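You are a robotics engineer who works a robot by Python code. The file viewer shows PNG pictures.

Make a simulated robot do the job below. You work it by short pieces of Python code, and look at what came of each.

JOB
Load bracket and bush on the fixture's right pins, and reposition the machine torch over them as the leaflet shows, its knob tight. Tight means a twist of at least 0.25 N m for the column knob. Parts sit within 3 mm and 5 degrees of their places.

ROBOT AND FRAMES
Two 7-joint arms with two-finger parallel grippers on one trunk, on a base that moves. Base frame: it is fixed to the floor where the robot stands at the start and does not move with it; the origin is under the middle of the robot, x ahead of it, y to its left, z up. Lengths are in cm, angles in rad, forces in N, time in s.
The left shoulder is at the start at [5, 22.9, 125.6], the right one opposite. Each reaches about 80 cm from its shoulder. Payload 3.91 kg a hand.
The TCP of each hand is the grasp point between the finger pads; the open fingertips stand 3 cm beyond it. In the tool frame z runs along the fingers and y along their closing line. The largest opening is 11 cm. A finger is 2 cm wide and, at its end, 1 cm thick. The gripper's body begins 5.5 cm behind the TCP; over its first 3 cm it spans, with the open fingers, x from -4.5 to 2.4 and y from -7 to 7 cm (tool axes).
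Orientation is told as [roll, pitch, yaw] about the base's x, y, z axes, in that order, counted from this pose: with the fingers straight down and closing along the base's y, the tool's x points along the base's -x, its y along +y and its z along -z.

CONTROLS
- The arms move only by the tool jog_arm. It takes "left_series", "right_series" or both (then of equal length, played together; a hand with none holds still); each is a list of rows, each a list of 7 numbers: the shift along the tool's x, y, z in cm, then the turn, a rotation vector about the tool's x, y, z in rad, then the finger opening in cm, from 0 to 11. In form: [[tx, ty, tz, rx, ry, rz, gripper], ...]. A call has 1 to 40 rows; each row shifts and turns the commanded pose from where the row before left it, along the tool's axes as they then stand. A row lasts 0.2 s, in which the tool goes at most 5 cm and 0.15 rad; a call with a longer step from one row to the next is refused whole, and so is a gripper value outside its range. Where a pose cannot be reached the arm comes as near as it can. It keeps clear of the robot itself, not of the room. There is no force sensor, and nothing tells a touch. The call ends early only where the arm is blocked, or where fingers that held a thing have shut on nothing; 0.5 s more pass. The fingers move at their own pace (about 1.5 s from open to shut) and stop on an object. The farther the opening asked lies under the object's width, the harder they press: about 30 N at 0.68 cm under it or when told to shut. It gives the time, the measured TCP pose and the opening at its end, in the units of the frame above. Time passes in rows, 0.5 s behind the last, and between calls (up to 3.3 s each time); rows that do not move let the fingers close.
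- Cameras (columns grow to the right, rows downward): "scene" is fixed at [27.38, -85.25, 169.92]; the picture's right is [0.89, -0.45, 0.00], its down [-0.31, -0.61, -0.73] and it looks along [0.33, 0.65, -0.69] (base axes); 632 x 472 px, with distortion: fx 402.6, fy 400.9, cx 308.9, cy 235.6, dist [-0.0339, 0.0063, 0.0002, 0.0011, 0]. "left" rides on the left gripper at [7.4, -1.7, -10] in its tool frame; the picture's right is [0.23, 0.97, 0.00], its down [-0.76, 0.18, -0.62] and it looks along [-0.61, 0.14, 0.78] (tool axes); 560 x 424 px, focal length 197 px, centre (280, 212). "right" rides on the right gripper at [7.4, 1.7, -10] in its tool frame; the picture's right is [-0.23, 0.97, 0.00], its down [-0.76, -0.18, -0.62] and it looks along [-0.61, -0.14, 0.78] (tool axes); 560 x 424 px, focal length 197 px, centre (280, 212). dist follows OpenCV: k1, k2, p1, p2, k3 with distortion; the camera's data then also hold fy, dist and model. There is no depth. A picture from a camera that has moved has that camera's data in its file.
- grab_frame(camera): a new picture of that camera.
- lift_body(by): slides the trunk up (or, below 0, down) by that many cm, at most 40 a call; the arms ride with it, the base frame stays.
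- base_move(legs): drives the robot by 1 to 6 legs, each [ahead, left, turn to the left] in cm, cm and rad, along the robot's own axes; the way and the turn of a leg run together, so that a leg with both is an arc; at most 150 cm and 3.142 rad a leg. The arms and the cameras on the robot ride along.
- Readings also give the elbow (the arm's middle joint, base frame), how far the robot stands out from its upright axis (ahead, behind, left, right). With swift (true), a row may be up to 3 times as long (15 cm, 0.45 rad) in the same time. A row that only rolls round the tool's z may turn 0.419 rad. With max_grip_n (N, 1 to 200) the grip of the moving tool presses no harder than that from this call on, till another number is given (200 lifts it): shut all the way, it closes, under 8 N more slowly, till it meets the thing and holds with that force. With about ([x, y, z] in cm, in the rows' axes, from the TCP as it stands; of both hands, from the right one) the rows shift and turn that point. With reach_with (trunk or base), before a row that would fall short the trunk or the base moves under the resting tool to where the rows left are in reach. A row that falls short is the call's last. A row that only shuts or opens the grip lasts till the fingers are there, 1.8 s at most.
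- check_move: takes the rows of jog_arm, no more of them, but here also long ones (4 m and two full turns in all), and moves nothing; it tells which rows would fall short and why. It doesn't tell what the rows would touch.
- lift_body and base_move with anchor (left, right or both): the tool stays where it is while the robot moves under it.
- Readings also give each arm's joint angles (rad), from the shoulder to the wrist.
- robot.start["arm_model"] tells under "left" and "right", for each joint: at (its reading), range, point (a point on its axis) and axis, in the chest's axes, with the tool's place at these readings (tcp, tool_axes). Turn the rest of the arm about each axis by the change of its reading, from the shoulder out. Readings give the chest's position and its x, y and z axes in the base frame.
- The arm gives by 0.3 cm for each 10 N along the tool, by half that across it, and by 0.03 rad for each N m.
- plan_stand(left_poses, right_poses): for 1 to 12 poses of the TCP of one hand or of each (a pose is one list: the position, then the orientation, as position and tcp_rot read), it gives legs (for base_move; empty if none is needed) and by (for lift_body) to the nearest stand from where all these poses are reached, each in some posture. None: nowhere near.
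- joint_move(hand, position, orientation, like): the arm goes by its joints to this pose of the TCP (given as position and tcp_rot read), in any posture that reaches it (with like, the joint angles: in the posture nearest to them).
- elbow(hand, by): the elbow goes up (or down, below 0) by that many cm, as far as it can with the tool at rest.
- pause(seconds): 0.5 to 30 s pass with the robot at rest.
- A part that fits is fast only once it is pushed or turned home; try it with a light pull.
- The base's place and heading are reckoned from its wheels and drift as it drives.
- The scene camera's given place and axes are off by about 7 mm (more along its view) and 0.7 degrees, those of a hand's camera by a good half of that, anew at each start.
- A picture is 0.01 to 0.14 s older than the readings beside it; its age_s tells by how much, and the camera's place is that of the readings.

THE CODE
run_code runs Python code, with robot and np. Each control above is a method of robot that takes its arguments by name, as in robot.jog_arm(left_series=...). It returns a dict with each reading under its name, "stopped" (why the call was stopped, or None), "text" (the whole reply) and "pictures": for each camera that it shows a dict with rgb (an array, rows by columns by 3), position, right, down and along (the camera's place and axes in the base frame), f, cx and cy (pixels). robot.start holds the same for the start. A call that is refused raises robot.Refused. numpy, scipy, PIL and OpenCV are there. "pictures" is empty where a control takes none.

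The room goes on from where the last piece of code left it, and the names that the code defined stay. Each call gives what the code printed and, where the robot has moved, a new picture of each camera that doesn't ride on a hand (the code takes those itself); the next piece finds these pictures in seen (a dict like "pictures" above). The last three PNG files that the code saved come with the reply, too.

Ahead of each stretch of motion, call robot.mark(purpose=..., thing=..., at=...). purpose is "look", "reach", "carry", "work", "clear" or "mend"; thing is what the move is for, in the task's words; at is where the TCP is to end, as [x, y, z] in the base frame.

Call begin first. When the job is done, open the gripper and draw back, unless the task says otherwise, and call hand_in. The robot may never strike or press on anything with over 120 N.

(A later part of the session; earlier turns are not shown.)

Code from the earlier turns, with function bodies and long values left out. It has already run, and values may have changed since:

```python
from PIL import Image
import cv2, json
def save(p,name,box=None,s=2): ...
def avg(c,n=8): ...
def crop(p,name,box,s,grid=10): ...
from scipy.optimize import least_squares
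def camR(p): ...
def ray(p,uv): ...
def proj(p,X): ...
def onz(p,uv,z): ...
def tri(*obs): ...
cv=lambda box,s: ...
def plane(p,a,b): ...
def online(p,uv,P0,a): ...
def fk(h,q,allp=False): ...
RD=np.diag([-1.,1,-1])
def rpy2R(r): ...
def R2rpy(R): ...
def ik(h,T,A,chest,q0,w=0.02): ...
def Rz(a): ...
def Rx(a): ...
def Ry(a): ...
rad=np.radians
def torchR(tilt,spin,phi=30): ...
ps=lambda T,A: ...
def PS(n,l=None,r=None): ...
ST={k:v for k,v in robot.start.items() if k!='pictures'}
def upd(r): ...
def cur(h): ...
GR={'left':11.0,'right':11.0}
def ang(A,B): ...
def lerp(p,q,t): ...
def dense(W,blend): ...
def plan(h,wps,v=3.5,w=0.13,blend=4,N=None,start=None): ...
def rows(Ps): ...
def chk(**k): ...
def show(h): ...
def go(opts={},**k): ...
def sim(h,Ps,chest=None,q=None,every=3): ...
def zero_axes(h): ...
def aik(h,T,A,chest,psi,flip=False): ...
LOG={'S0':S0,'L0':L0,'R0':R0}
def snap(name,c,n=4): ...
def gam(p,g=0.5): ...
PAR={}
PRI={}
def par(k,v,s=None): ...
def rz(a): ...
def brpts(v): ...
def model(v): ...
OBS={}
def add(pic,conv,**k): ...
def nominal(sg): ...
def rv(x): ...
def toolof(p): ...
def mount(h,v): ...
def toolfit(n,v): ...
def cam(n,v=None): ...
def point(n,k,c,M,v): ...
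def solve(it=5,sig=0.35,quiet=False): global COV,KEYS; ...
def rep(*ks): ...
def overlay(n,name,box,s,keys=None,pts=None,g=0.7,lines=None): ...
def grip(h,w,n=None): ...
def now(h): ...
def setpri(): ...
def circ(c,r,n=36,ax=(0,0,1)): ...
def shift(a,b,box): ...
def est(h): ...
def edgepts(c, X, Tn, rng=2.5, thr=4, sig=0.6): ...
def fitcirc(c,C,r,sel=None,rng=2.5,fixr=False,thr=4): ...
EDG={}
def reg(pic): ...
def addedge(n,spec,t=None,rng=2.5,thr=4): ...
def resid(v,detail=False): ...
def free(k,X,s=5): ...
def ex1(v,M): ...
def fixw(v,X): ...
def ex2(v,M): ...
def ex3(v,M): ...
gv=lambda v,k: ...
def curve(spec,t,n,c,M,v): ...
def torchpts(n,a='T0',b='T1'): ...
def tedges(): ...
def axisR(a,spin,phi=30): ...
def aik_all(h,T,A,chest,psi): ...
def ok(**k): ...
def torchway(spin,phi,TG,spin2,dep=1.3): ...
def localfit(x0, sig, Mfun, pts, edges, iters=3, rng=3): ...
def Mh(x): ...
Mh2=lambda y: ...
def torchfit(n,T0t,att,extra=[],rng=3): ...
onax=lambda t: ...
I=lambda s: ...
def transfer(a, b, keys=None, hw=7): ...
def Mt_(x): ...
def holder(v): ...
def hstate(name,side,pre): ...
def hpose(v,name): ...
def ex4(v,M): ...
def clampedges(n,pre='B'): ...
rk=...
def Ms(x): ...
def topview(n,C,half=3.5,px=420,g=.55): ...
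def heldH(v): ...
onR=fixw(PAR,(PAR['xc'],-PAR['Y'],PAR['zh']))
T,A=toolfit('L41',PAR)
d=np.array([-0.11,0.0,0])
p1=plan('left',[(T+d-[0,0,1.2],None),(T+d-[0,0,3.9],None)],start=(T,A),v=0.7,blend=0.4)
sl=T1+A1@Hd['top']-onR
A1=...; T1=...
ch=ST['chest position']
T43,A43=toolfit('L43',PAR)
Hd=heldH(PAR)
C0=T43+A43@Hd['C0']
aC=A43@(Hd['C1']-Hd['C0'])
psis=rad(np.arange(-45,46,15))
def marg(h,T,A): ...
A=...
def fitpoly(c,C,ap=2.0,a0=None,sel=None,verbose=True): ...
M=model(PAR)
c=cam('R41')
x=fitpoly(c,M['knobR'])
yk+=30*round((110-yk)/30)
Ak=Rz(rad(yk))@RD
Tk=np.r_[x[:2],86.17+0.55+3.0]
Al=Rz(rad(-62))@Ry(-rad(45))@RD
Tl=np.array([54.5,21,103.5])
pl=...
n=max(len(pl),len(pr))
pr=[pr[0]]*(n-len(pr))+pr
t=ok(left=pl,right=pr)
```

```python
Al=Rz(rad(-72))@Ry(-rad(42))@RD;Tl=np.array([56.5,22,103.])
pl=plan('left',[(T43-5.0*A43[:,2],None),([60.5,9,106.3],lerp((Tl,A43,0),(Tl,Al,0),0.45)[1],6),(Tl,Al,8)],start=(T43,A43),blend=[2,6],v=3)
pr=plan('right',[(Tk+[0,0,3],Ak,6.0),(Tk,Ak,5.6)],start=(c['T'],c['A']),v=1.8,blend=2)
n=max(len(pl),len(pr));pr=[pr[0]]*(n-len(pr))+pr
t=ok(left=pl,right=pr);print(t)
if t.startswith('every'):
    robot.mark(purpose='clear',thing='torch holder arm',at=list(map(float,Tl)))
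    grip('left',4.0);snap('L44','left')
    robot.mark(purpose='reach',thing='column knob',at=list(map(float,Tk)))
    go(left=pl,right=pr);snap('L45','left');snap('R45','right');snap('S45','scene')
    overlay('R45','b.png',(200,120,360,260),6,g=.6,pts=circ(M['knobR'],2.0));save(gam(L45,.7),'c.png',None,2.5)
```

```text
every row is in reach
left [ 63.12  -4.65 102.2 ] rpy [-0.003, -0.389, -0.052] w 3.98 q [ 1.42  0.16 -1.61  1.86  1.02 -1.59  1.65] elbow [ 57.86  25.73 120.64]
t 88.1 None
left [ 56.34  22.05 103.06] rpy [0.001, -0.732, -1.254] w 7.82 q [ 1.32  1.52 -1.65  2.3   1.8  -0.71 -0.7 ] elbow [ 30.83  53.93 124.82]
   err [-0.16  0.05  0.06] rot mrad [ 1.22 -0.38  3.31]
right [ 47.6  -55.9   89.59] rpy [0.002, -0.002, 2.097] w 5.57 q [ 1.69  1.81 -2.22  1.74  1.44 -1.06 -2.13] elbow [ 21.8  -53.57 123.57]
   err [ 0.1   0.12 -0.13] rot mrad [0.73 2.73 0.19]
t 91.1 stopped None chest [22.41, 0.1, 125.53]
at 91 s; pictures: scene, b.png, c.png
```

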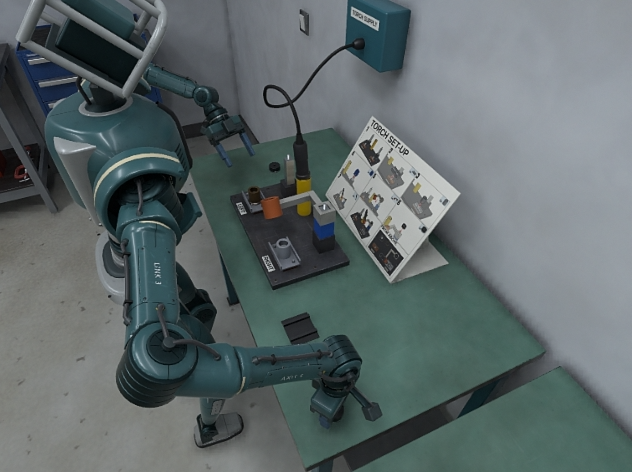

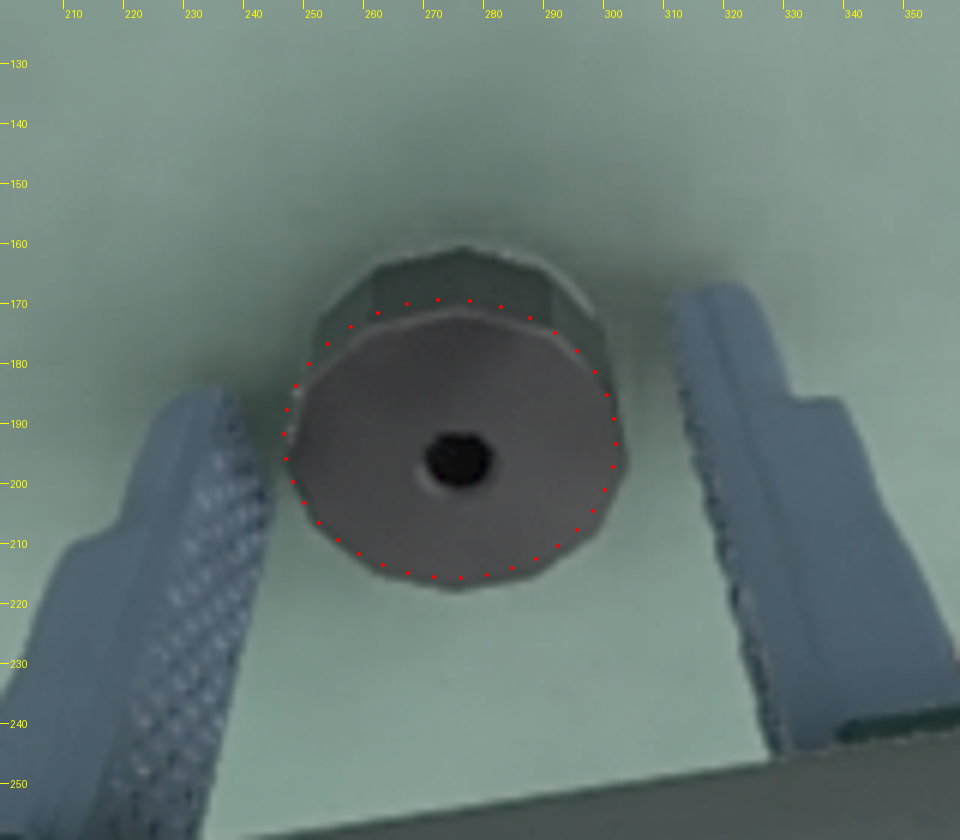

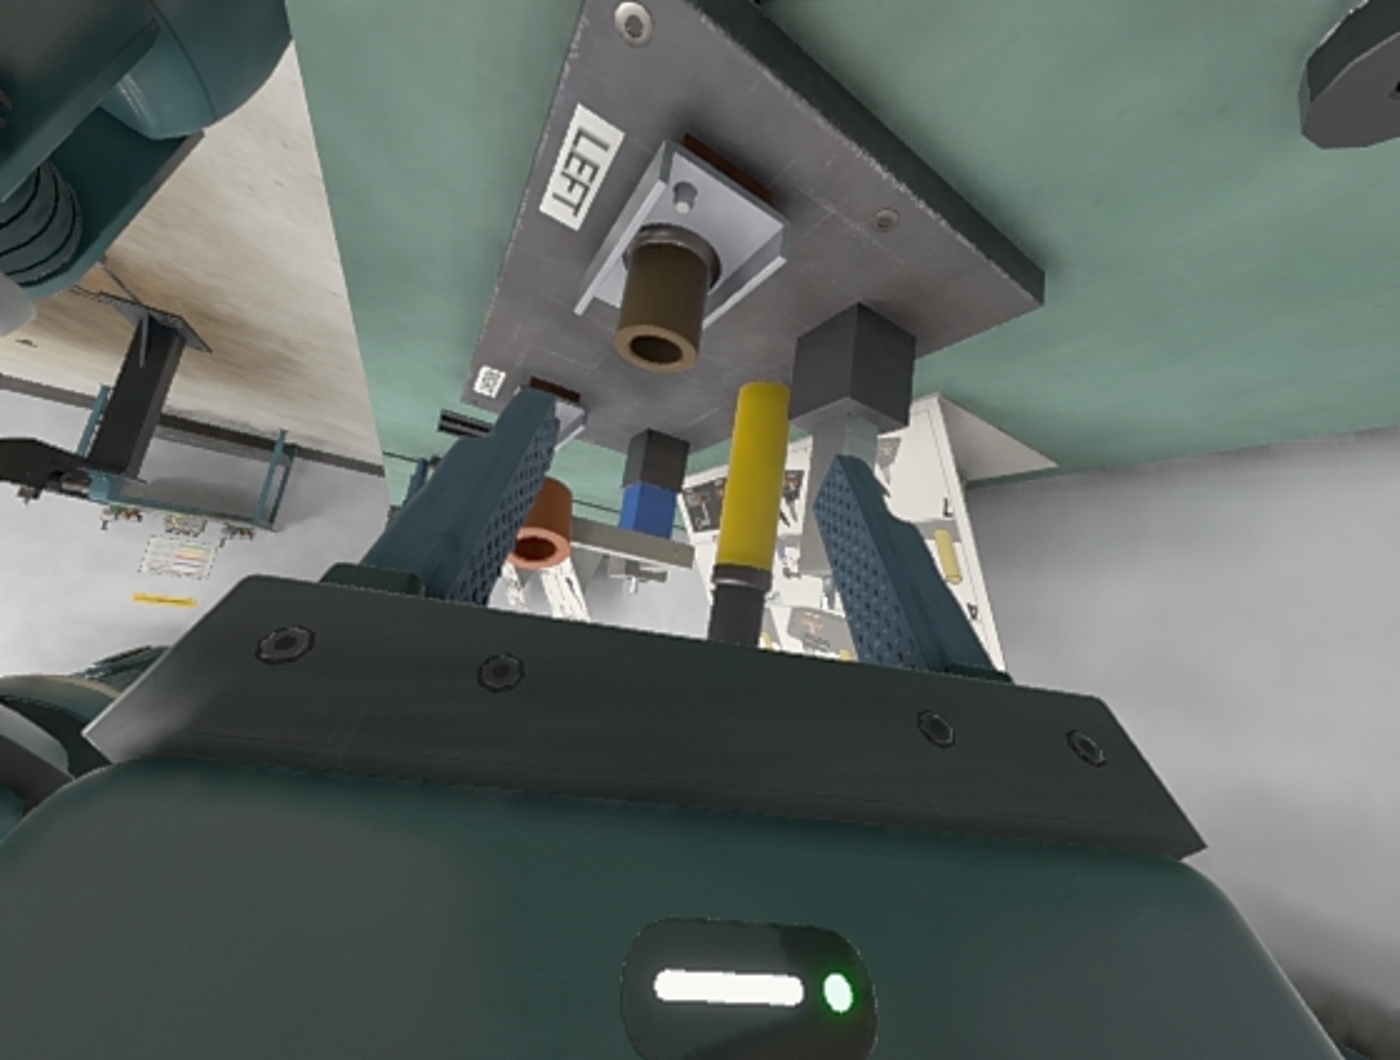

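```python
add('R45',cv((200,120),6),knobR=(458,463))
add('L45',cv((0,0),2.5),scrNL=(633,22),scrL=(885,219),cFL=(1044,305),cbFL=(1045,271),cNR=(461,402),LbbNL=(861,303),LbbFL=(916,337),LbbNR=(795,341),LbtFL=(909,428),RbbNL=(650,428),RbbFL=(689,442),studR=(632,592),bushL=(657,348))
setpri();solve(3);M=model(PAR);c=cam('R45');x=fitpoly(c,M['knobR']);print(M['knobR'],c['A'].T@(np.r_[x[:2],M['knobR'][2]]-c['T']),np.degrees(R2rpy(c['A'])))
T45,A45=c['T'],c['A']
grip('right',0,15);snap('R46','right')
print(shift(R45,R46,(262,184,290,208)))
Kt=A45.T@(M['knobR']-T45);Kb=A45.T@(np.r_[M['knobR'][:2],PAR['fz']-PAR['pt']]-T45);print(Kt,Kb)
Yw=lambda d:Rz(rad(d))@RD
for y0 in (215,225):
    Th=M['studR']+[0,0,1.2]-Yw(y0)@Kb
    p1=plan('right',[(T45+[0,0,7],None),([58,-35,109],Yw(175)),(Th+[0,0,2],Yw(y0)),(Th,Yw(y0))],start=(T45,A45),blend=[4,12,2],v=3.2)
    print(y0,len(p1),ok(right=p1+[(Th-[0,0,1.5],Yw(y0-k*42),0) for k in range(9)]))
```

```text
rms 0.336 outliers [('S0', 'RctNR', array([-0.1,  1.1])), ('R2', 'scrL', array([1.42, 0.08])), ('R2', 'slbFR', array([-0.45,  1.17])), ('R2', 'studL', array([0.95, 1.14])), ('L2', 'f_mp', array([-0.33,  1.17])), ('R17', 'cbNR', array([-0.15,  1.15])), ('L27', 'RctFL', array([-1.13,  0.43])), ('L27', 'BsltFR', array([1.3 , 0.02])), ('L28', 'BslbNR', array([-1.4 , -0.02])), ('L29', 'BslbNR', array([-1.71,  0.01])), ('L32', 'spbNR', array([ 1.53, -0.36])), ('L32', 'LctNL', array([1.76, 0.27])), ('R33', 'LctNR', array([1.17, 0.23])), ('R33', 'scrL', array([ 1.22, -0.53])), ('R36', 'LctFL', array([ 0.63, -1.1 ])), ('L45', 'LbbNL', array([-0.7 , -1.39])), ('L45', 'LbbNR', array([ 0.96, -1.58]))]
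poly [ 47.5  -56.06   2.01] flat normal deg 0.1 178 0.009
[ 47.49 -56.06  88.23] [0.14 0.03 1.45] [  0.19  -0.15 120.14]
right [ 47.5  -55.97  89.67] rpy [0.002, -0.002, 2.097] w 4.0 q [ 1.69  1.81 -2.21  1.74  1.44 -1.06 -2.12] elbow [ 21.57 -53.5  123.68]
t 92.3 None
[-0.03 -0.37]
[0.13 0.03 1.45] [0.14 0.02 3.52]
215 21 every row is in reach
225 21 every row is in reach
at 92 s; pictures: scene
```

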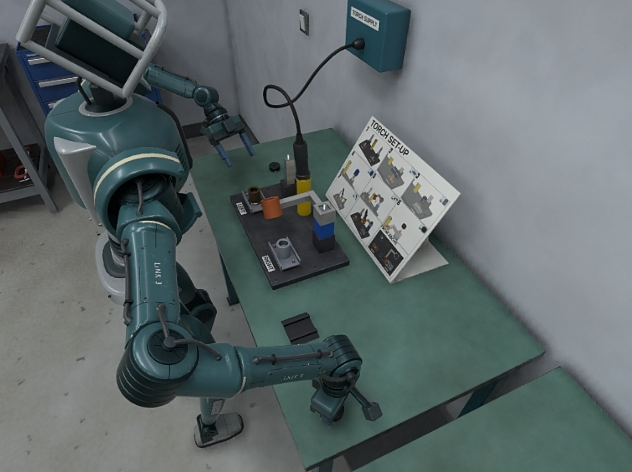

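```python
Kb=np.array([0.16,0.0,3.52]);Kt=np.array([0.155,0.0,1.45]);y0=222
Th=M['studR']+[0,0,1.0]-Yw(y0)@Kb
p1=plan('right',[(T45+[0,0,7],None),([58,-35,109],Yw(175)),(Th+[0,0,2],Yw(y0)),(Th,Yw(y0))],start=(T45,A45),blend=[4,12,2],v=3.2);t=ok(right=p1);print(t)
if t.startswith('every'):
    robot.mark(purpose='carry',thing='column knob',at=list(map(float,Th-[0,0,1.2])))
    go(right=p1);snap('R47','right');snap('L47','left');snap('S47','scene')
    hstate('HC',-1,'C');M=model(PAR);c=cam('R47')
    ck=['C'+k for k in holder(PAR)]+[k for k in M if k[:3] in('Rbb','Rbt','scr','cNR','cFR','lab','pin')]+['PbrNR','PbrNL','PbrFR','PbrFL']
    overlay('R47','a.png',(100,40,460,270),4.2,g=.65,keys=ck,pts=circ(c['T']+c['A']@Kt,2.03,24))
    overlay('L47','b.png',(225,195,285,255),14,g=.65,keys=['studR','CsltNL','CsltFL'],pts=circ(c['T']+c['A']@Kb,2.03,12))
```

```text
every row is in reach
right [ 67.74 -13.57 108.41] rpy [0.007, 0.001, -2.407] w 4.0 q [ 1.73  0.64 -1.73  1.78  1.68 -1.49 -2.74] elbow [ 53.15 -39.97 129.58]
   err [-0.11  0.04  0.08] rot mrad [-4.53 -5.43  1.55]
t 97.0 stopped None chest [22.45, 0.02, 125.71]
at 97 s; pictures: scene, a.png, b.png
```

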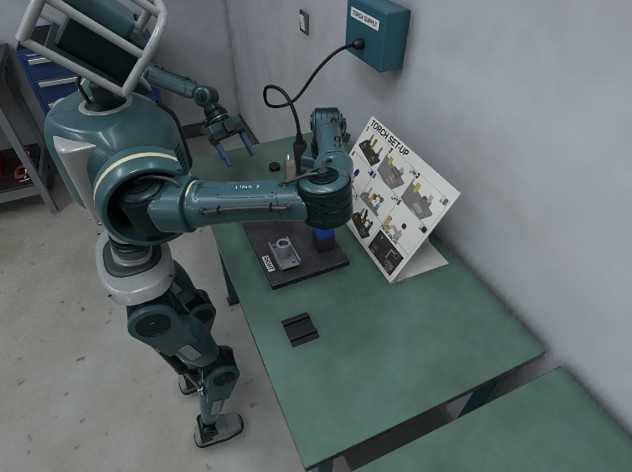

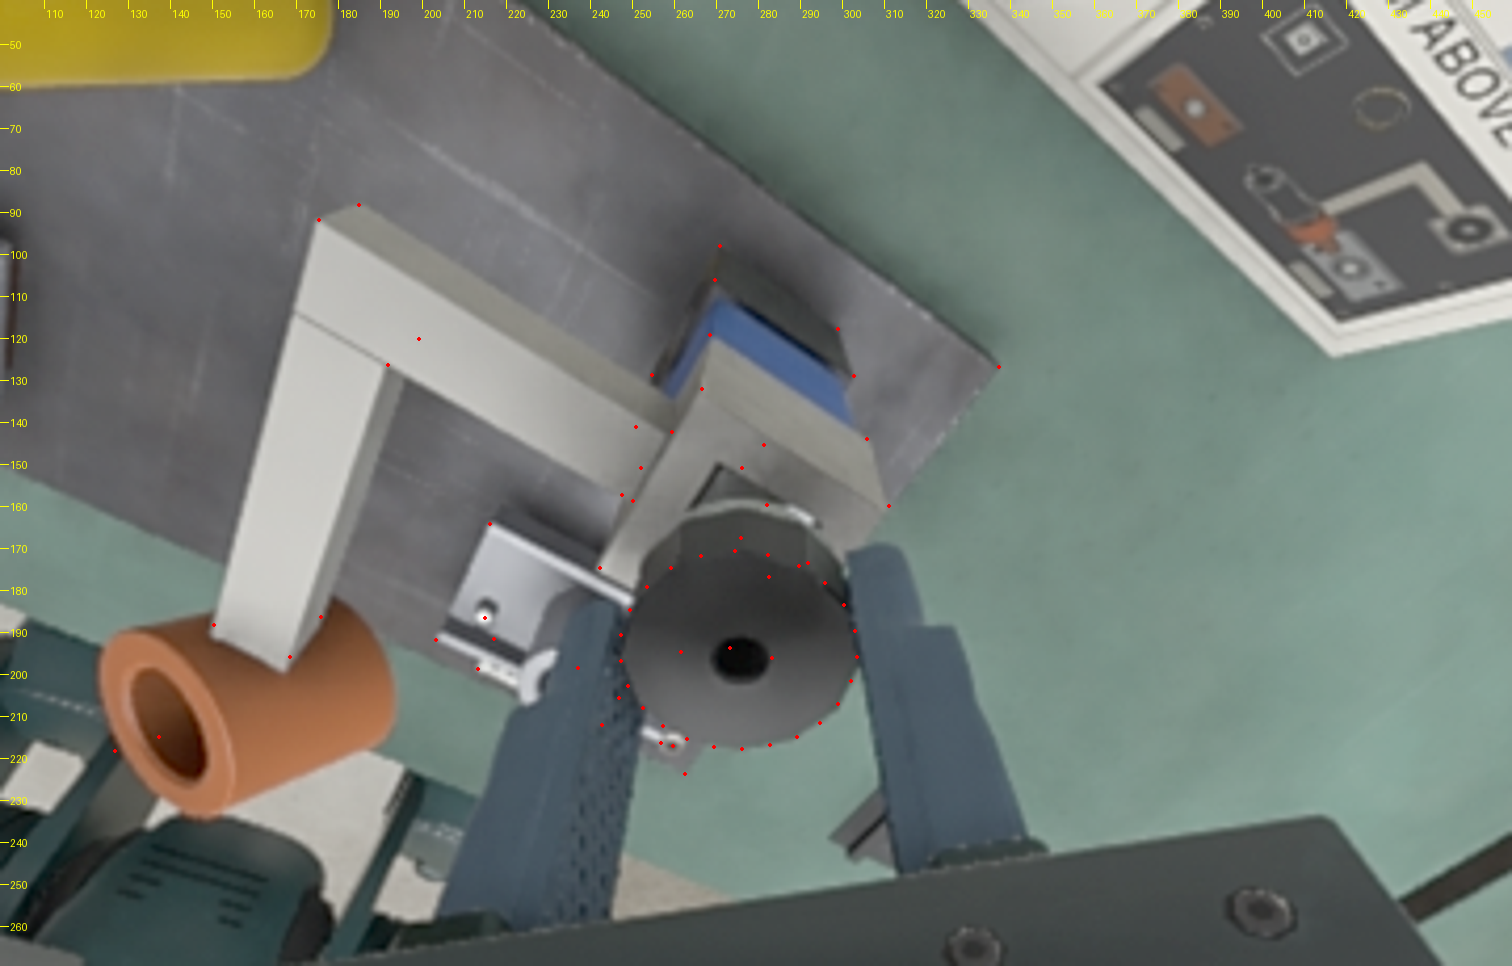

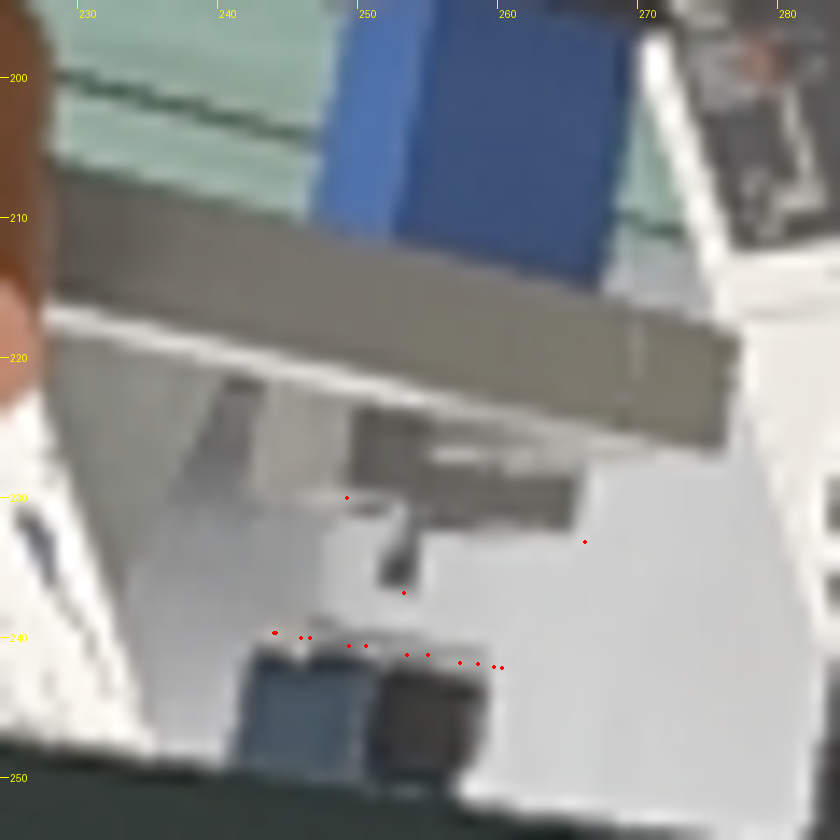

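```python
c_=cv((100,40),4.2)
add('R47',c_,cFR=(1001,366),pinA=(485,616),PbrFL=(490,521),PbrNL=(435,640),CarmElbowOut=(317,220),CarmElbowOutB=(360,205),CarmIn=(386,367),CsltFR=(889,508),CslbFR=(868,438),CslbFL=(712,335),CsltNL=(597,569))
addedge('R47',('l','cFR','cFL'),np.linspace(.05,.42,8),rng=1.5)
addedge('R47',('l','cNR','cNL'),[.42,.46,.7,.75,.8,.85],rng=1.5)
addedge('R47',('s','tubeb','tube','rt',1),np.linspace(1,12,6),rng=2);addedge('R47',('s','tubeb','tube','rt',-1),np.linspace(1,12,6),rng=2)
addedge('R47',('a','CC0','CC1',-0.05,'r_cl'),np.linspace(2,4.3,8),rng=2.5)
for sd in(-1,1):addedge('R47',('s','CC0','CC1','r_cl',sd),np.linspace(-1.3,-.4,3),rng=2)
addedge('R47',('a','CC0','CC1','t_cl','r_cl'),np.linspace(-1,1,5),rng=2.5)
for k in['LbbNL','LbbNR']:OBS['L45'].pop(k)
setpri();solve(4);M=model(PAR);T,A=toolfit('R47',PAR);rep(*['HC%d'%i for i in range(6)],'right0','right1','right2')
c=cam('R47');x=fitpoly(c,T+A@Kt);print(A.T@(np.r_[x[:2],(T+A@Kt)[2]]-T))
print(T+A@Kb-M['studR'],R2rpy(A).round(4).tolist())
```

```text
rms 0.331 outliers [('S0', 'RctNR', array([-0.1 ,  1.11])), ('R2', 'scrL', array([1.41, 0.07])), ('R2', 'slbFR', array([-0.46,  1.2 ])), ('R2', 'studL', array([0.98, 1.13])), ('L2', 'f_mp', array([-0.33,  1.17])), ('R17', 'cbNR', array([-0.15,  1.22])), ('L27', 'RctFL', array([-1.15,  0.4 ])), ('L27', 'BsltFR', array([1.29, 0.  ])), ('L28', 'BslbNR', array([-1.52, -0.03])), ('L29', 'BslbNR', array([-1.86,  0.02])), ('L32', 'spbNR', array([ 1.58, -0.36])), ('L32', 'LctNL', array([1.85, 0.27])), ('R33', 'LctNR', array([1.19, 0.23])), ('R33', 'scrL', array([ 1.23, -0.53])), ('R36', 'LctFL', array([ 0.62, -1.14]))]
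HC0=-0.037(0.030) HC1=0.035(0.034) HC2=0.012(0.028) HC3=-0.002(0.006) HC4=-0.017(0.005) HC5=0.001(0.002) right0=0.517(0.022) right1=0.381(0.016) right2=-0.318(0.031)
poly [ 67.88 -13.56   1.99] flat normal deg 13.1 160 0.026
[0.14 0.03 1.45]
[-0.09 -0.04  1.03] [0.007, 0.0003, -2.4074]
at 97 s; pictures: none, as the robot has not moved
```

```python
Kb=np.array([0.15,0.015,3.52]);Kt=np.array([0.145,0.015,1.45])
Ae=Yw(y0);Te=M['studR']-[0,0,0.3]-Ae@Kb
p1=plan('right',[(Te+[0,0,0.8],Ae),(Te,Ae)],start=(T,A),v=0.3,w=0.005,blend=0.15)
robot.mark(purpose='carry',thing='column knob',at=list(map(float,Te)))
go(right=p1);snap('R48','right');snap('L48','left')
T,A=est('right');print(T+A@Kb-M['studR'])
def quickpose(n,names=None,rng=2.5):
    # pose of a right-hand picture from the holder's edges
    for a,b,t in [('CarmElbowOut','CshO',(.1,.75)),('CarmElbowOut','CbarO',(.1,.9)),('CarmIn','CshI',(.15,.7)),('CarmIn','CbarI',(.1,.9))]:addedge(n,('l',a,b),np.linspace(*t,6),rng=rng)
overlay('R48','a.png',(100,40,460,270),3.5,g=.65,keys=ck)
a=np.hstack([gam(p,.65)[205:255,230:280] for p in (L47,L48)]);save(a,'b.png',None,12)
print(shift(R47,R48,(262,184,290,208)))
```

```text
right [ 67.81 -13.57 106.9 ] rpy [0.002, -0.003, -2.408] w 4.0 q [ 1.71  0.63 -1.74  1.78  1.66 -1.47 -2.75] elbow [ 53.44 -39.55 128.67]
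   err [-0.04  0.02 -0.13] rot mrad [-3.49  0.89  0.56]
t 98.6 stopped None chest [22.45, 0.02, 125.7]
[-0.02 -0.01 -0.37]
[0.02 0.01]
at 99 s; pictures: scene, a.png, b.png
```

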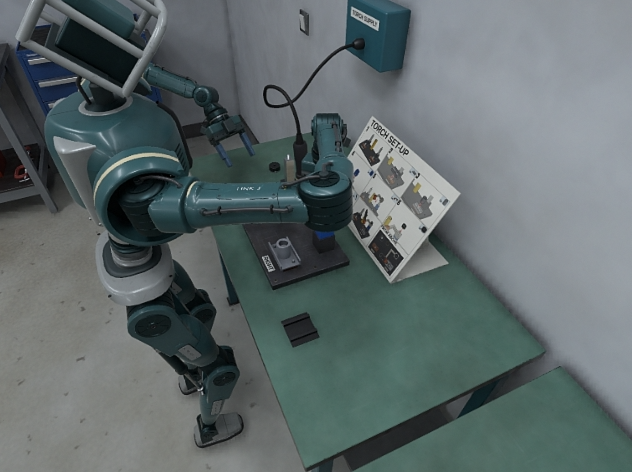

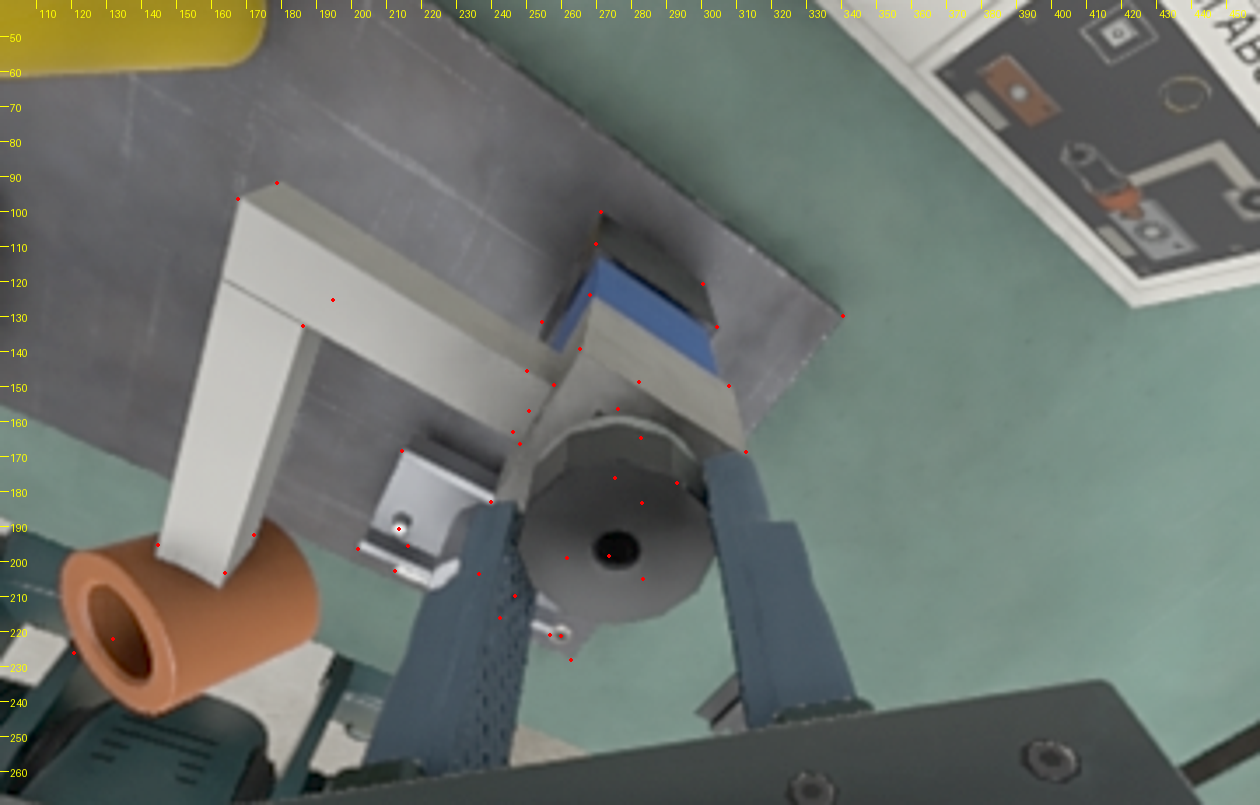

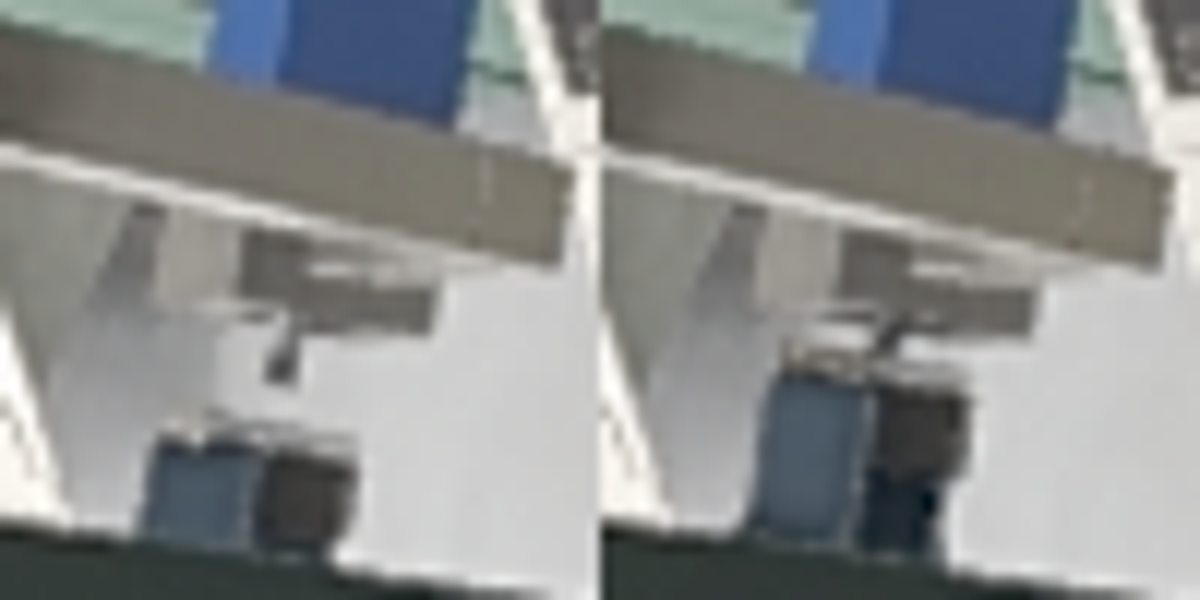

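```python
def posefit(n):
    reg(n);setpri();K=[n+'_%d'%i for i in range(6)];M=model(PAR);x0=np.array([PRI[k][0] for k in K]);s0=np.array([PRI[k][1] for k in K])
    def f(x):
        v=dict(PAR);v.update(zip(K,x));c=cam(n,v);o=[(x-x0)/s0*0.35];d=OBS[n]
        if d:o.append((proj(c,[point(n,k,c,M,v) for k in d])-np.array(list(d.values()))).ravel())
        for spec,(t,u,nn) in EDG.get(n,{}).items():o.append(((proj(c,curve(spec,t,n,c,M,v))-u)*nn).sum(1))
        return np.concatenate(o)
    s=least_squares(f,x0,loss='cauchy',f_scale=0.8,x_scale=s0);PAR.update(zip(K,map(float,s.x)));return toolfit(n,PAR)+(round(float(np.median(np.abs(s.fun[6:]))),2) if len(s.fun)>6 else 0,)
def track(a,b,keys,hw=7):
    # observations in b from those in a, started at the predicted shift
    reg(b);M=model(PAR);ca,cb=cam(a),cam(b);f=lambda p:cv2.cvtColor(p['rgb'],cv2.COLOR_RGB2GRAY).astype(np.float32)
    for k in keys:
        if k not in OBS[a]:continue
        u=OBS[a][k];d=proj(cb,M[k])[0]-proj(ca,M[k])[0];x,y=int(u[0])-hw,int(u[1])-hw
        W=np.float32([[1,0,x+d[0]],[0,1,y+d[1]]])
        try:cc,W=cv2.findTransformECC(f(LOG[a])[y:y+2*hw+1,x:x+2*hw+1],f(LOG[b]),W,cv2.MOTION_TRANSLATION,(3,100,1e-5),None,3)
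        except Exception:continue
        s=W[:,2]-[x,y]
        if cc>0.9 and np.abs(s-d).max()<4:OBS[b][k]=u+s
kk=list(OBS['R47'])
track('R47','R48',kk);T48,A48,e=posefit('R48');print(T48+A48@Kb-M['studR'],e,len(OBS['R48']))
go(right=plan('right',[(T48-[0,0,0.4],None)],start=(T48,A48),v=0.3))
snap('R49','right');snap('L49','left');track('R48','R49',kk);T49,A49,e=posefit('R49');print(T49+A49@Kb-M['studR'],e,len(OBS['R49']),shift(R47,R49,(262,184,290,208)))
a=np.hstack([gam(p,.65)[205:255,230:280] for p in (L48,L49)]);save(a,'b.png',None,12)
print(shift(L48,L49,(240,234,264,247)),shift(L48,L49,(240,200,280,226)))
```

```text
[-0.04  0.02 -0.36] 0.28 9
right [ 67.97 -13.56 106.78] rpy [0.003, -0.001, -2.408] w 4.0 q [ 1.7   0.63 -1.74  1.78  1.66 -1.47 -2.75] elbow [ 53.4  -39.7  128.84]
   err [ 0.15 -0.    0.21] rot mrad [-0.03 -3.46 -0.09]
t 99.3 stopped None chest [22.45, 0.02, 125.71]
[ 0.02  0.03 -0.58] 0.28 9 [ 0.04 -0.28]
[ 0.25 -0.61] [-0.02 -0.05]
at 99 s; pictures: scene, b.png
```

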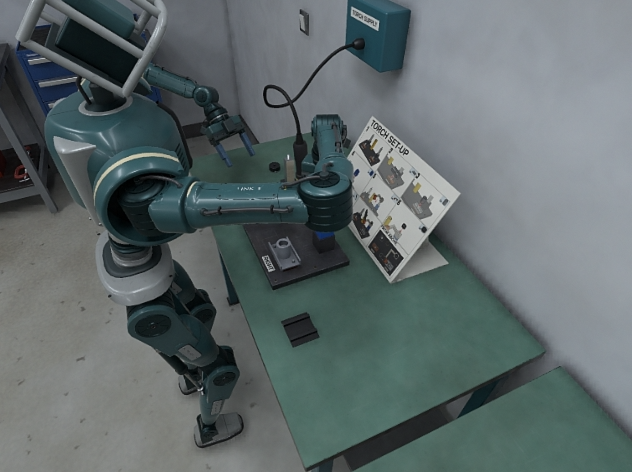

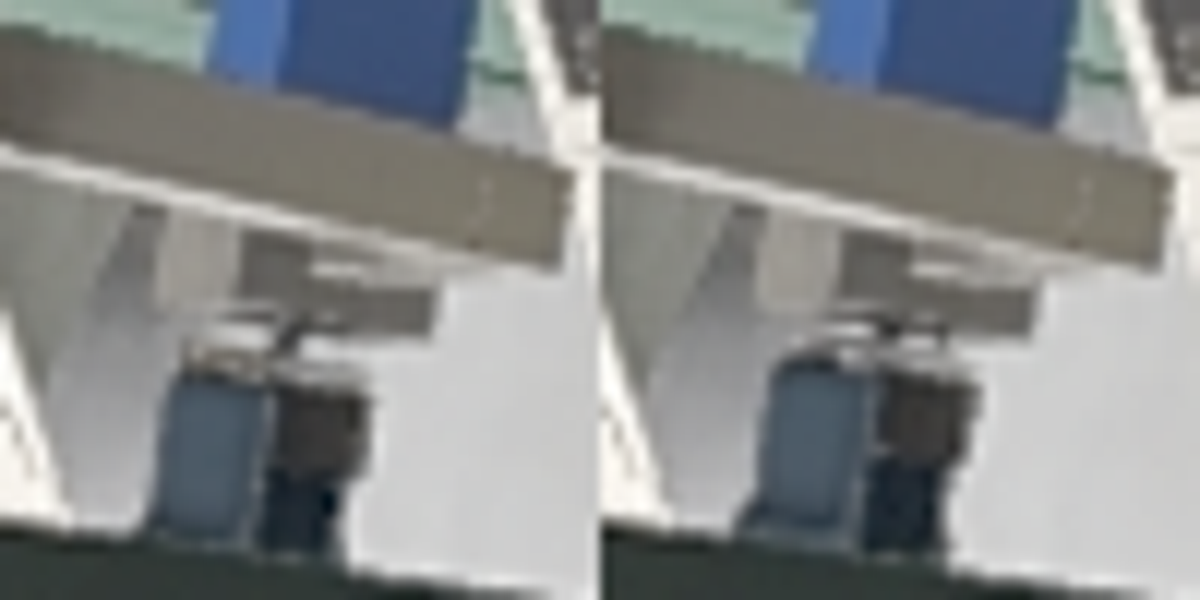

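```python
def rollrows(a,dz,w,step=0.36):
    n=1
    pf=lambda n:np.minimum(1,np.minimum(np.arange(n)+1,n-np.arange(n))/2.5)
    while pf(n).sum()*step<abs(a):n+=1
    f=pf(n)/pf(n).sum();return [[0.,0.,float(dz*x),0.,0.,float(a*x),w] for x in f]
def roll(a,dz,w,step=0.36,about=None):
    r=upd(robot.jog_arm(right_series=rollrows(a,dz,w,step),about=[float(x) for x in (Kb if about is None else about)]));GR['right']=w;show('right');print('t',r['time'],r['stopped'],r['chest position'])
robot.mark(purpose='work',thing='column knob',at=list(map(float,T49-[0,0,0.7])))
yaw0=ST['right_tcp_rot'][2]
roll(5.62,0.11,0,step=0.3)
wrap=lambda a:(a+np.pi)%(2*np.pi)-np.pi
print('yaw lag',wrap(ST['right_tcp_rot'][2]-(yaw0-5.62)))
snap('R50','right');snap('L50','left');print(shift(R47,R50,(262,184,290,208)))
overlay('R50','a.png',(100,40,460,270),4.2,g=.65,keys=ck)
a=np.hstack([gam(p,.65)[205:255,230:280] for p in (L49,L50)]);save(a,'b.png',None,12)
T,A=est('right');print(T+A@Kb-M['studR'])
```

```text
right [ 67.97 -13.71 106.53] rpy [-0.003, 0.007, -1.748] w 4.0 q [ 1.88  0.59 -1.97  1.77  1.79 -1.3   2.84] elbow [ 53.23 -38.8  132.91]
t 103.9 None [22.41, 0.07, 125.64]
yaw lag -0.003185307179585095
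[-0.01  0.41]
[ 0.   -0.06 -0.78]
at 104 s; pictures: scene, a.png, b.png
```

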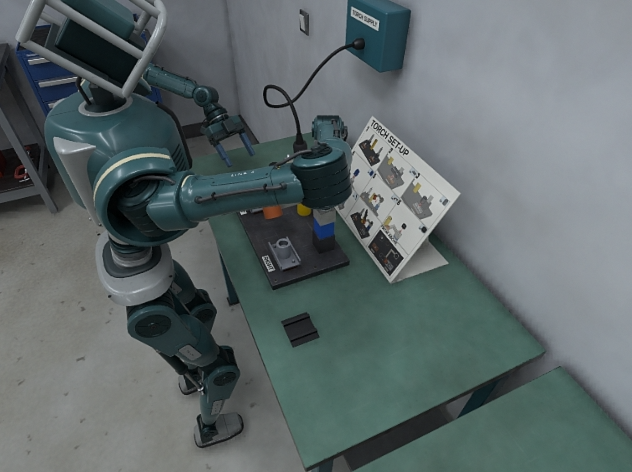

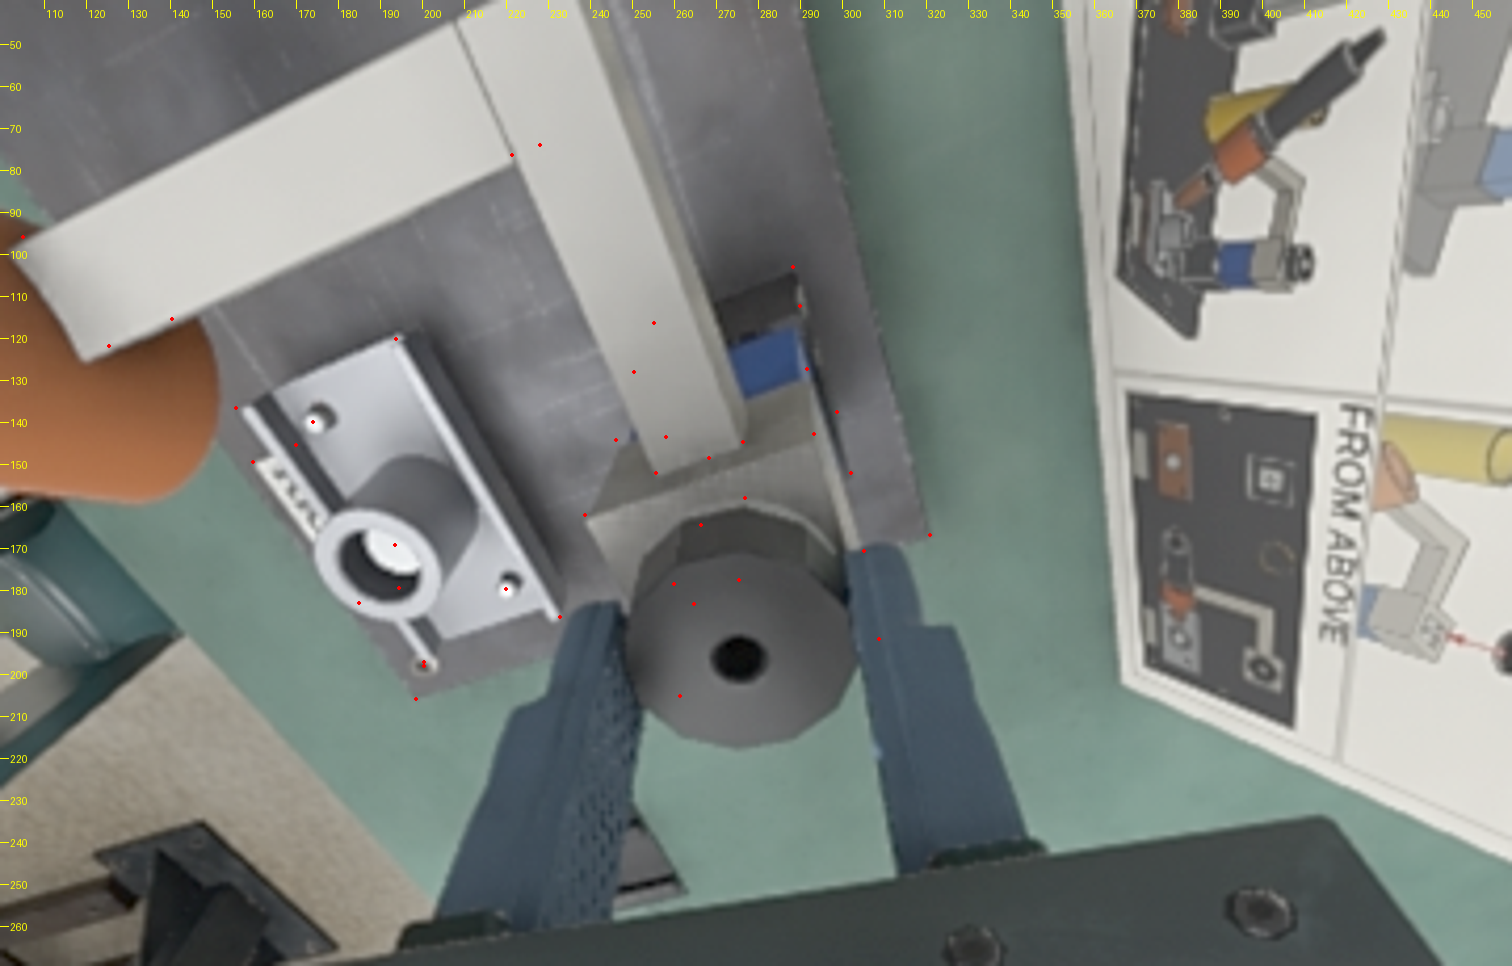

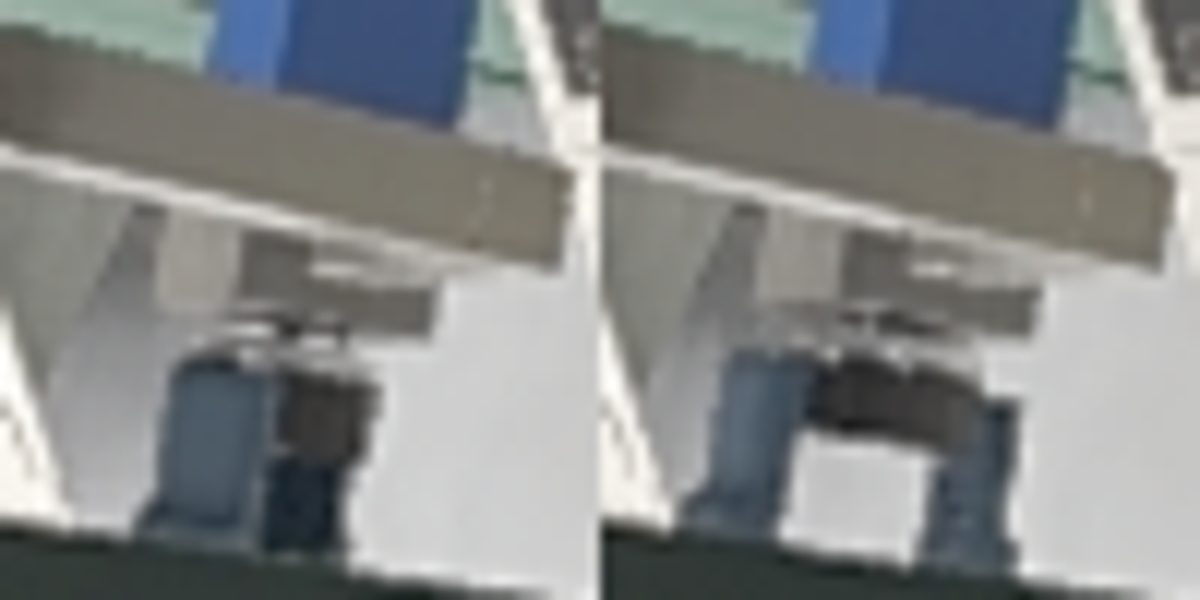

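```python
add('R50',c_,cFR=(928,540),pinA=(315,425),pinB=(506,590),pinC=(397,546),PbrFL=(399,338),PbrNL=(240,410),PbrFR=(560,618),CarmIn=(516,162),CsltNL=(586,521),CsltFL=(813,438),CshI=(657,477),CshO=(742,447),scrNR=(424,665))
T50,A50,e=posefit('R50');print(T50+A50@Kb-M['studR'],R2rpy(A50).round(4).tolist(),e)
k50=list(OBS['R50'])
def knobinfo(n,ref):
    track(ref,n,list(OBS[ref]));T,A,e=posefit(n);c=cam(n)
    u=OBS['R45']['knobR']+shift(R45,LOG[n],(265,187,288,207))
    o,d=ray(c,u);S=M['studR'];t=np.linalg.lstsq(np.c_[d,[0,0,-1]],S-o,rcond=None)[0];K=S+[0,0,t[1]]
    y=R2rpy(A)[2];x=fitpoly(c,K,sel=lambda t:abs(wrap(t-y))<1.2,verbose=False)
    print(n,'Kb-stud',T+A@Kb-S,'rpy',R2rpy(A).round(4).tolist(),'knob top z',round(K[2],2),'flat vs hand deg',round((np.degrees(x[3]-y)+15)%30-15,1),'fit',e,len(OBS[n]));return T,A,K,x
knobinfo('R49','R48')
grip('right',5.2);snap('R51','right');snap('L51','left');T,A,K,x=knobinfo('R51','R50')
roll(-rad(330),0,5.2,step=0.41);snap('R52','right');snap('L52','left');T,A,K,x=knobinfo('R52','R49')
a=np.hstack([gam(p,.65)[205:255,230:280] for p in (L50,L51)]);save(a,'b.png',None,12)
a=np.hstack([gam(p,.6)[130:240,215:335] for p in (R51,R52)]);save(a,'a.png',None,6)
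```

```text
[ 0.01  0.01 -0.71] [-0.0024, 0.0065, -1.7463] 0.16
R49 Kb-stud [ 0.02  0.03 -0.58] rpy [0.0017, -0.0023, -2.407] knob top z 105.23 flat vs hand deg -0.1 fit 0.27 9
right [ 68.09 -13.59 106.32] rpy [-0.002, 0.006, -1.749] w 5.21 q [ 1.88  0.59 -1.98  1.77  1.78 -1.3   2.84] elbow [ 53.03 -38.78 132.89]
t 104.5 None
R51 Kb-stud [ 0.07 -0.04 -0.91] rpy [-0.0025, 0.0054, -1.7485] knob top z 105.24 flat vs hand deg 0.7 fit 0.22 12
right [ 67.9  -13.6  106.33] rpy [0.0, -0.003, -2.27] w 5.21 q [ 1.7   0.63 -1.74  1.77  1.66 -1.46 -2.89] elbow [ 53.22 -39.73 128.69]
t 108.1 None [22.46, 0.23, 125.64]
R52 Kb-stud [ 0.07  0.03 -0.96] rpy [-0.0001, -0.0035, -2.2695] knob top z 105.11 flat vs hand deg 0.2 fit 0.48 9
at 108 s; pictures: scene, b.png, a.png
```

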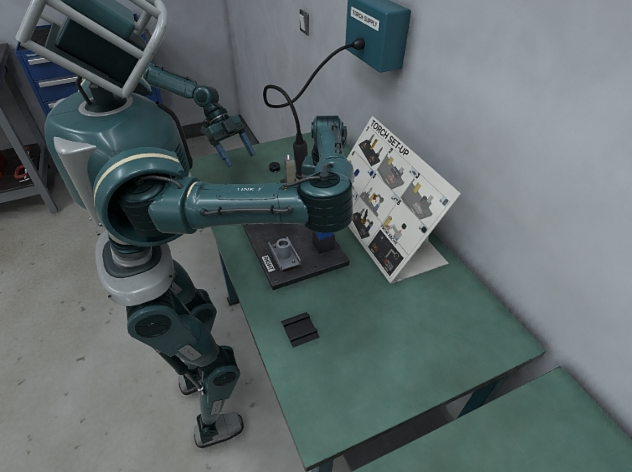

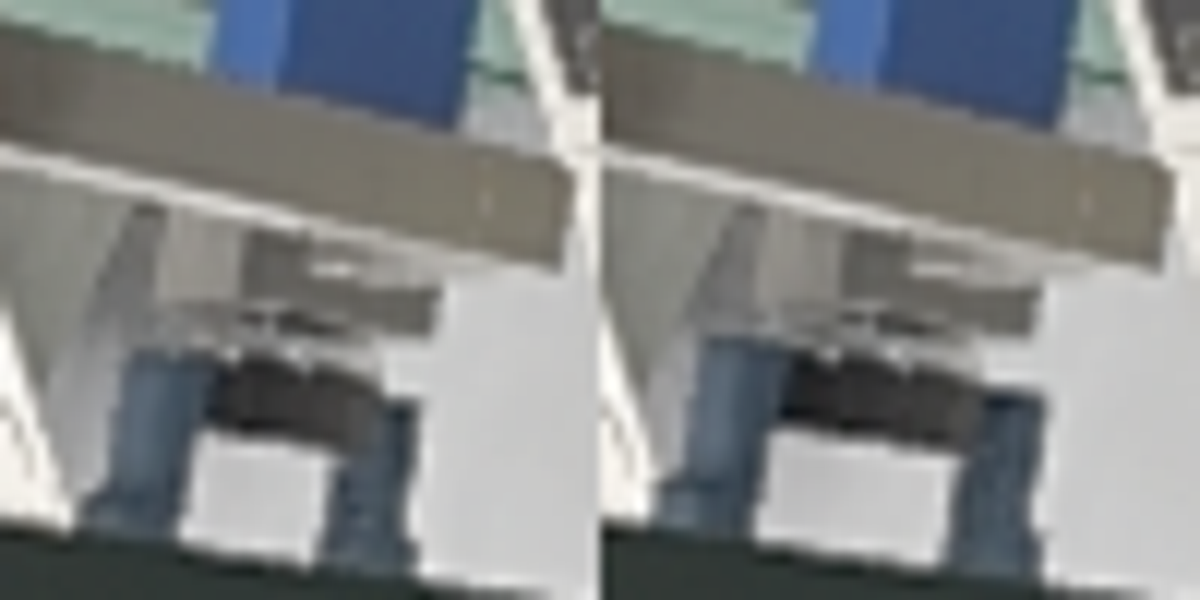

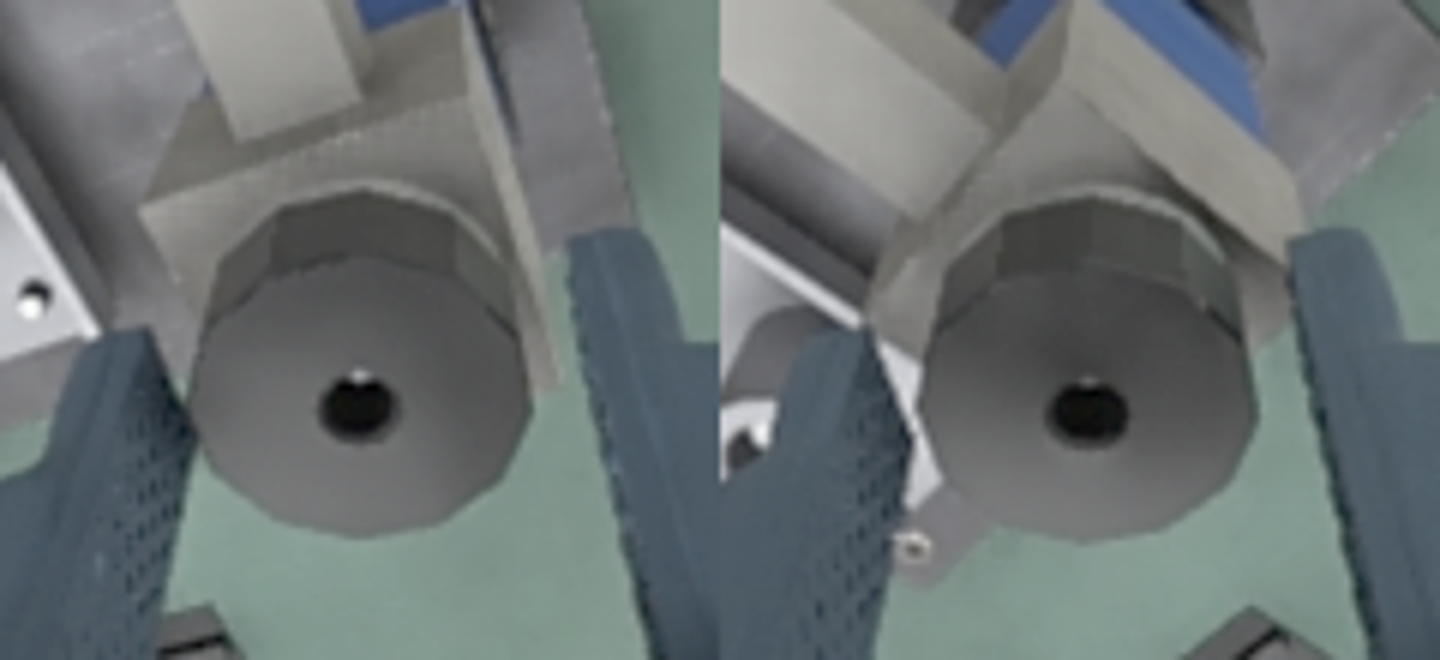

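```python
NS=52;HIST=[]
def lefth(n):
    a=shift(L51,LOG[n],(247,238,260,246));b=shift(L51,LOG[n],(240,200,280,226));return round(float((a[1]-b[1])*0.235),3)
def stroke(a=rad(330),N=10,dz=None,step=0.36):
    global NS
    grip('right',0,N);y=ST['right_tcp_rot'][2]
    roll(a,0.125*a/(2*np.pi) if dz is None else dz,0,step=step);NS+=1;n='R%d'%NS;snap(n,'right');snap('L%d'%NS,'left')
    T,A,K,x=knobinfo(n,'R50');sl=(np.degrees(x[3]-R2rpy(A)[2])+15)%30-15;lag=wrap(ST['right_tcp_rot'][2]-(y-a))
    print('>>> lag',round(lag,4),'slip',round(sl,1),'w',ST['right_grip_width'],'height vs first turn',lefth('L%d'%NS));return lag,sl,ST['right_grip_width']
def rewind(a=rad(330),dz=-0.05):
    global NS
    grip('right',5.2);roll(-a,dz,5.2,step=0.41);NS+=1;n='R%d'%NS;snap(n,'right');knobinfo(n,'R52')
res=stroke()
if abs(res[0])<0.008 and abs(res[1])<2.5:
    rewind();res=stroke()
a=np.hstack([gam(p,.65)[205:255,230:280] for p in (L50,LOG['L%d'%NS])]);save(a,'b.png',None,12)
a=np.hstack([gam(p,.6)[130:240,215:335] for p in (R50,LOG['R%d'%NS])]);save(a,'a.png',None,6)
```

```text
right [ 67.91 -13.58 106.33] rpy [0.0, -0.003, -2.27] w 4.04 q [ 1.7   0.63 -1.74  1.77  1.66 -1.46 -2.89] elbow [ 53.22 -39.73 128.69]
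t 109.5 None
right [ 68.14 -13.68 106.26] rpy [-0.006, 0.006, -1.746] w 4.04 q [ 1.88  0.59 -1.98  1.77  1.79 -1.29  2.84] elbow [ 52.75 -38.67 132.96]
t 113.5 None [22.44, 0.25, 125.65]
R53 Kb-stud [ 0.02  0.05 -1.04] rpy [-0.0057, 0.0068, -1.7447] knob top z 105.11 flat vs hand deg 0.1 fit 0.19 13
>>> lag 0.0004 slip 0.1 w 4.04 height vs first turn -0.171
right [ 68.03 -13.61 106.2 ] rpy [-0.005, 0.006, -1.748] w 5.23 q [ 1.88  0.59 -1.98  1.77  1.79 -1.29  2.84] elbow [ 52.75 -38.67 132.96]
t 114.1 None
right [ 67.96 -13.51 106.15] rpy [-0.004, 0.002, -2.26] w 5.23 q [ 1.69  0.64 -1.74  1.77  1.65 -1.46 -2.9 ] elbow [ 53.33 -40.14 128.37]
t 117.7 None [22.45, 0.1, 125.32]
R54 Kb-stud [ 0.09  0.04 -1.14] rpy [-0.005, 0.0014, -2.2621] knob top z 105.02 flat vs hand deg -0.3 fit 0.42 9
right [ 67.95 -13.51 106.15] rpy [-0.006, 0.004, -2.272] w 4.05 q [ 1.69  0.64 -1.73  1.77  1.65 -1.46 -2.89] elbow [ 53.33 -40.14 128.37]
t 119.1 None
right [ 68.13 -13.64 105.99] rpy [-0.003, 0.001, -1.744] w 4.05 q [ 1.87  0.59 -1.98  1.77  1.78 -1.3   2.85] elbow [ 53.37 -38.8  132.83]
t 123.1 None [22.34, 0.0, 125.57]
R55 Kb-stud [ 0.02  0.05 -1.27] rpy [-0.0041, 0.0013, -1.7418] knob top z 104.95 flat vs hand deg 0.8 fit 0.18 12
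>>> lag 0.0044 slip 0.8 w 4.05 height vs first turn -0.288
at 123 s; pictures: scene, b.png, a.png
```

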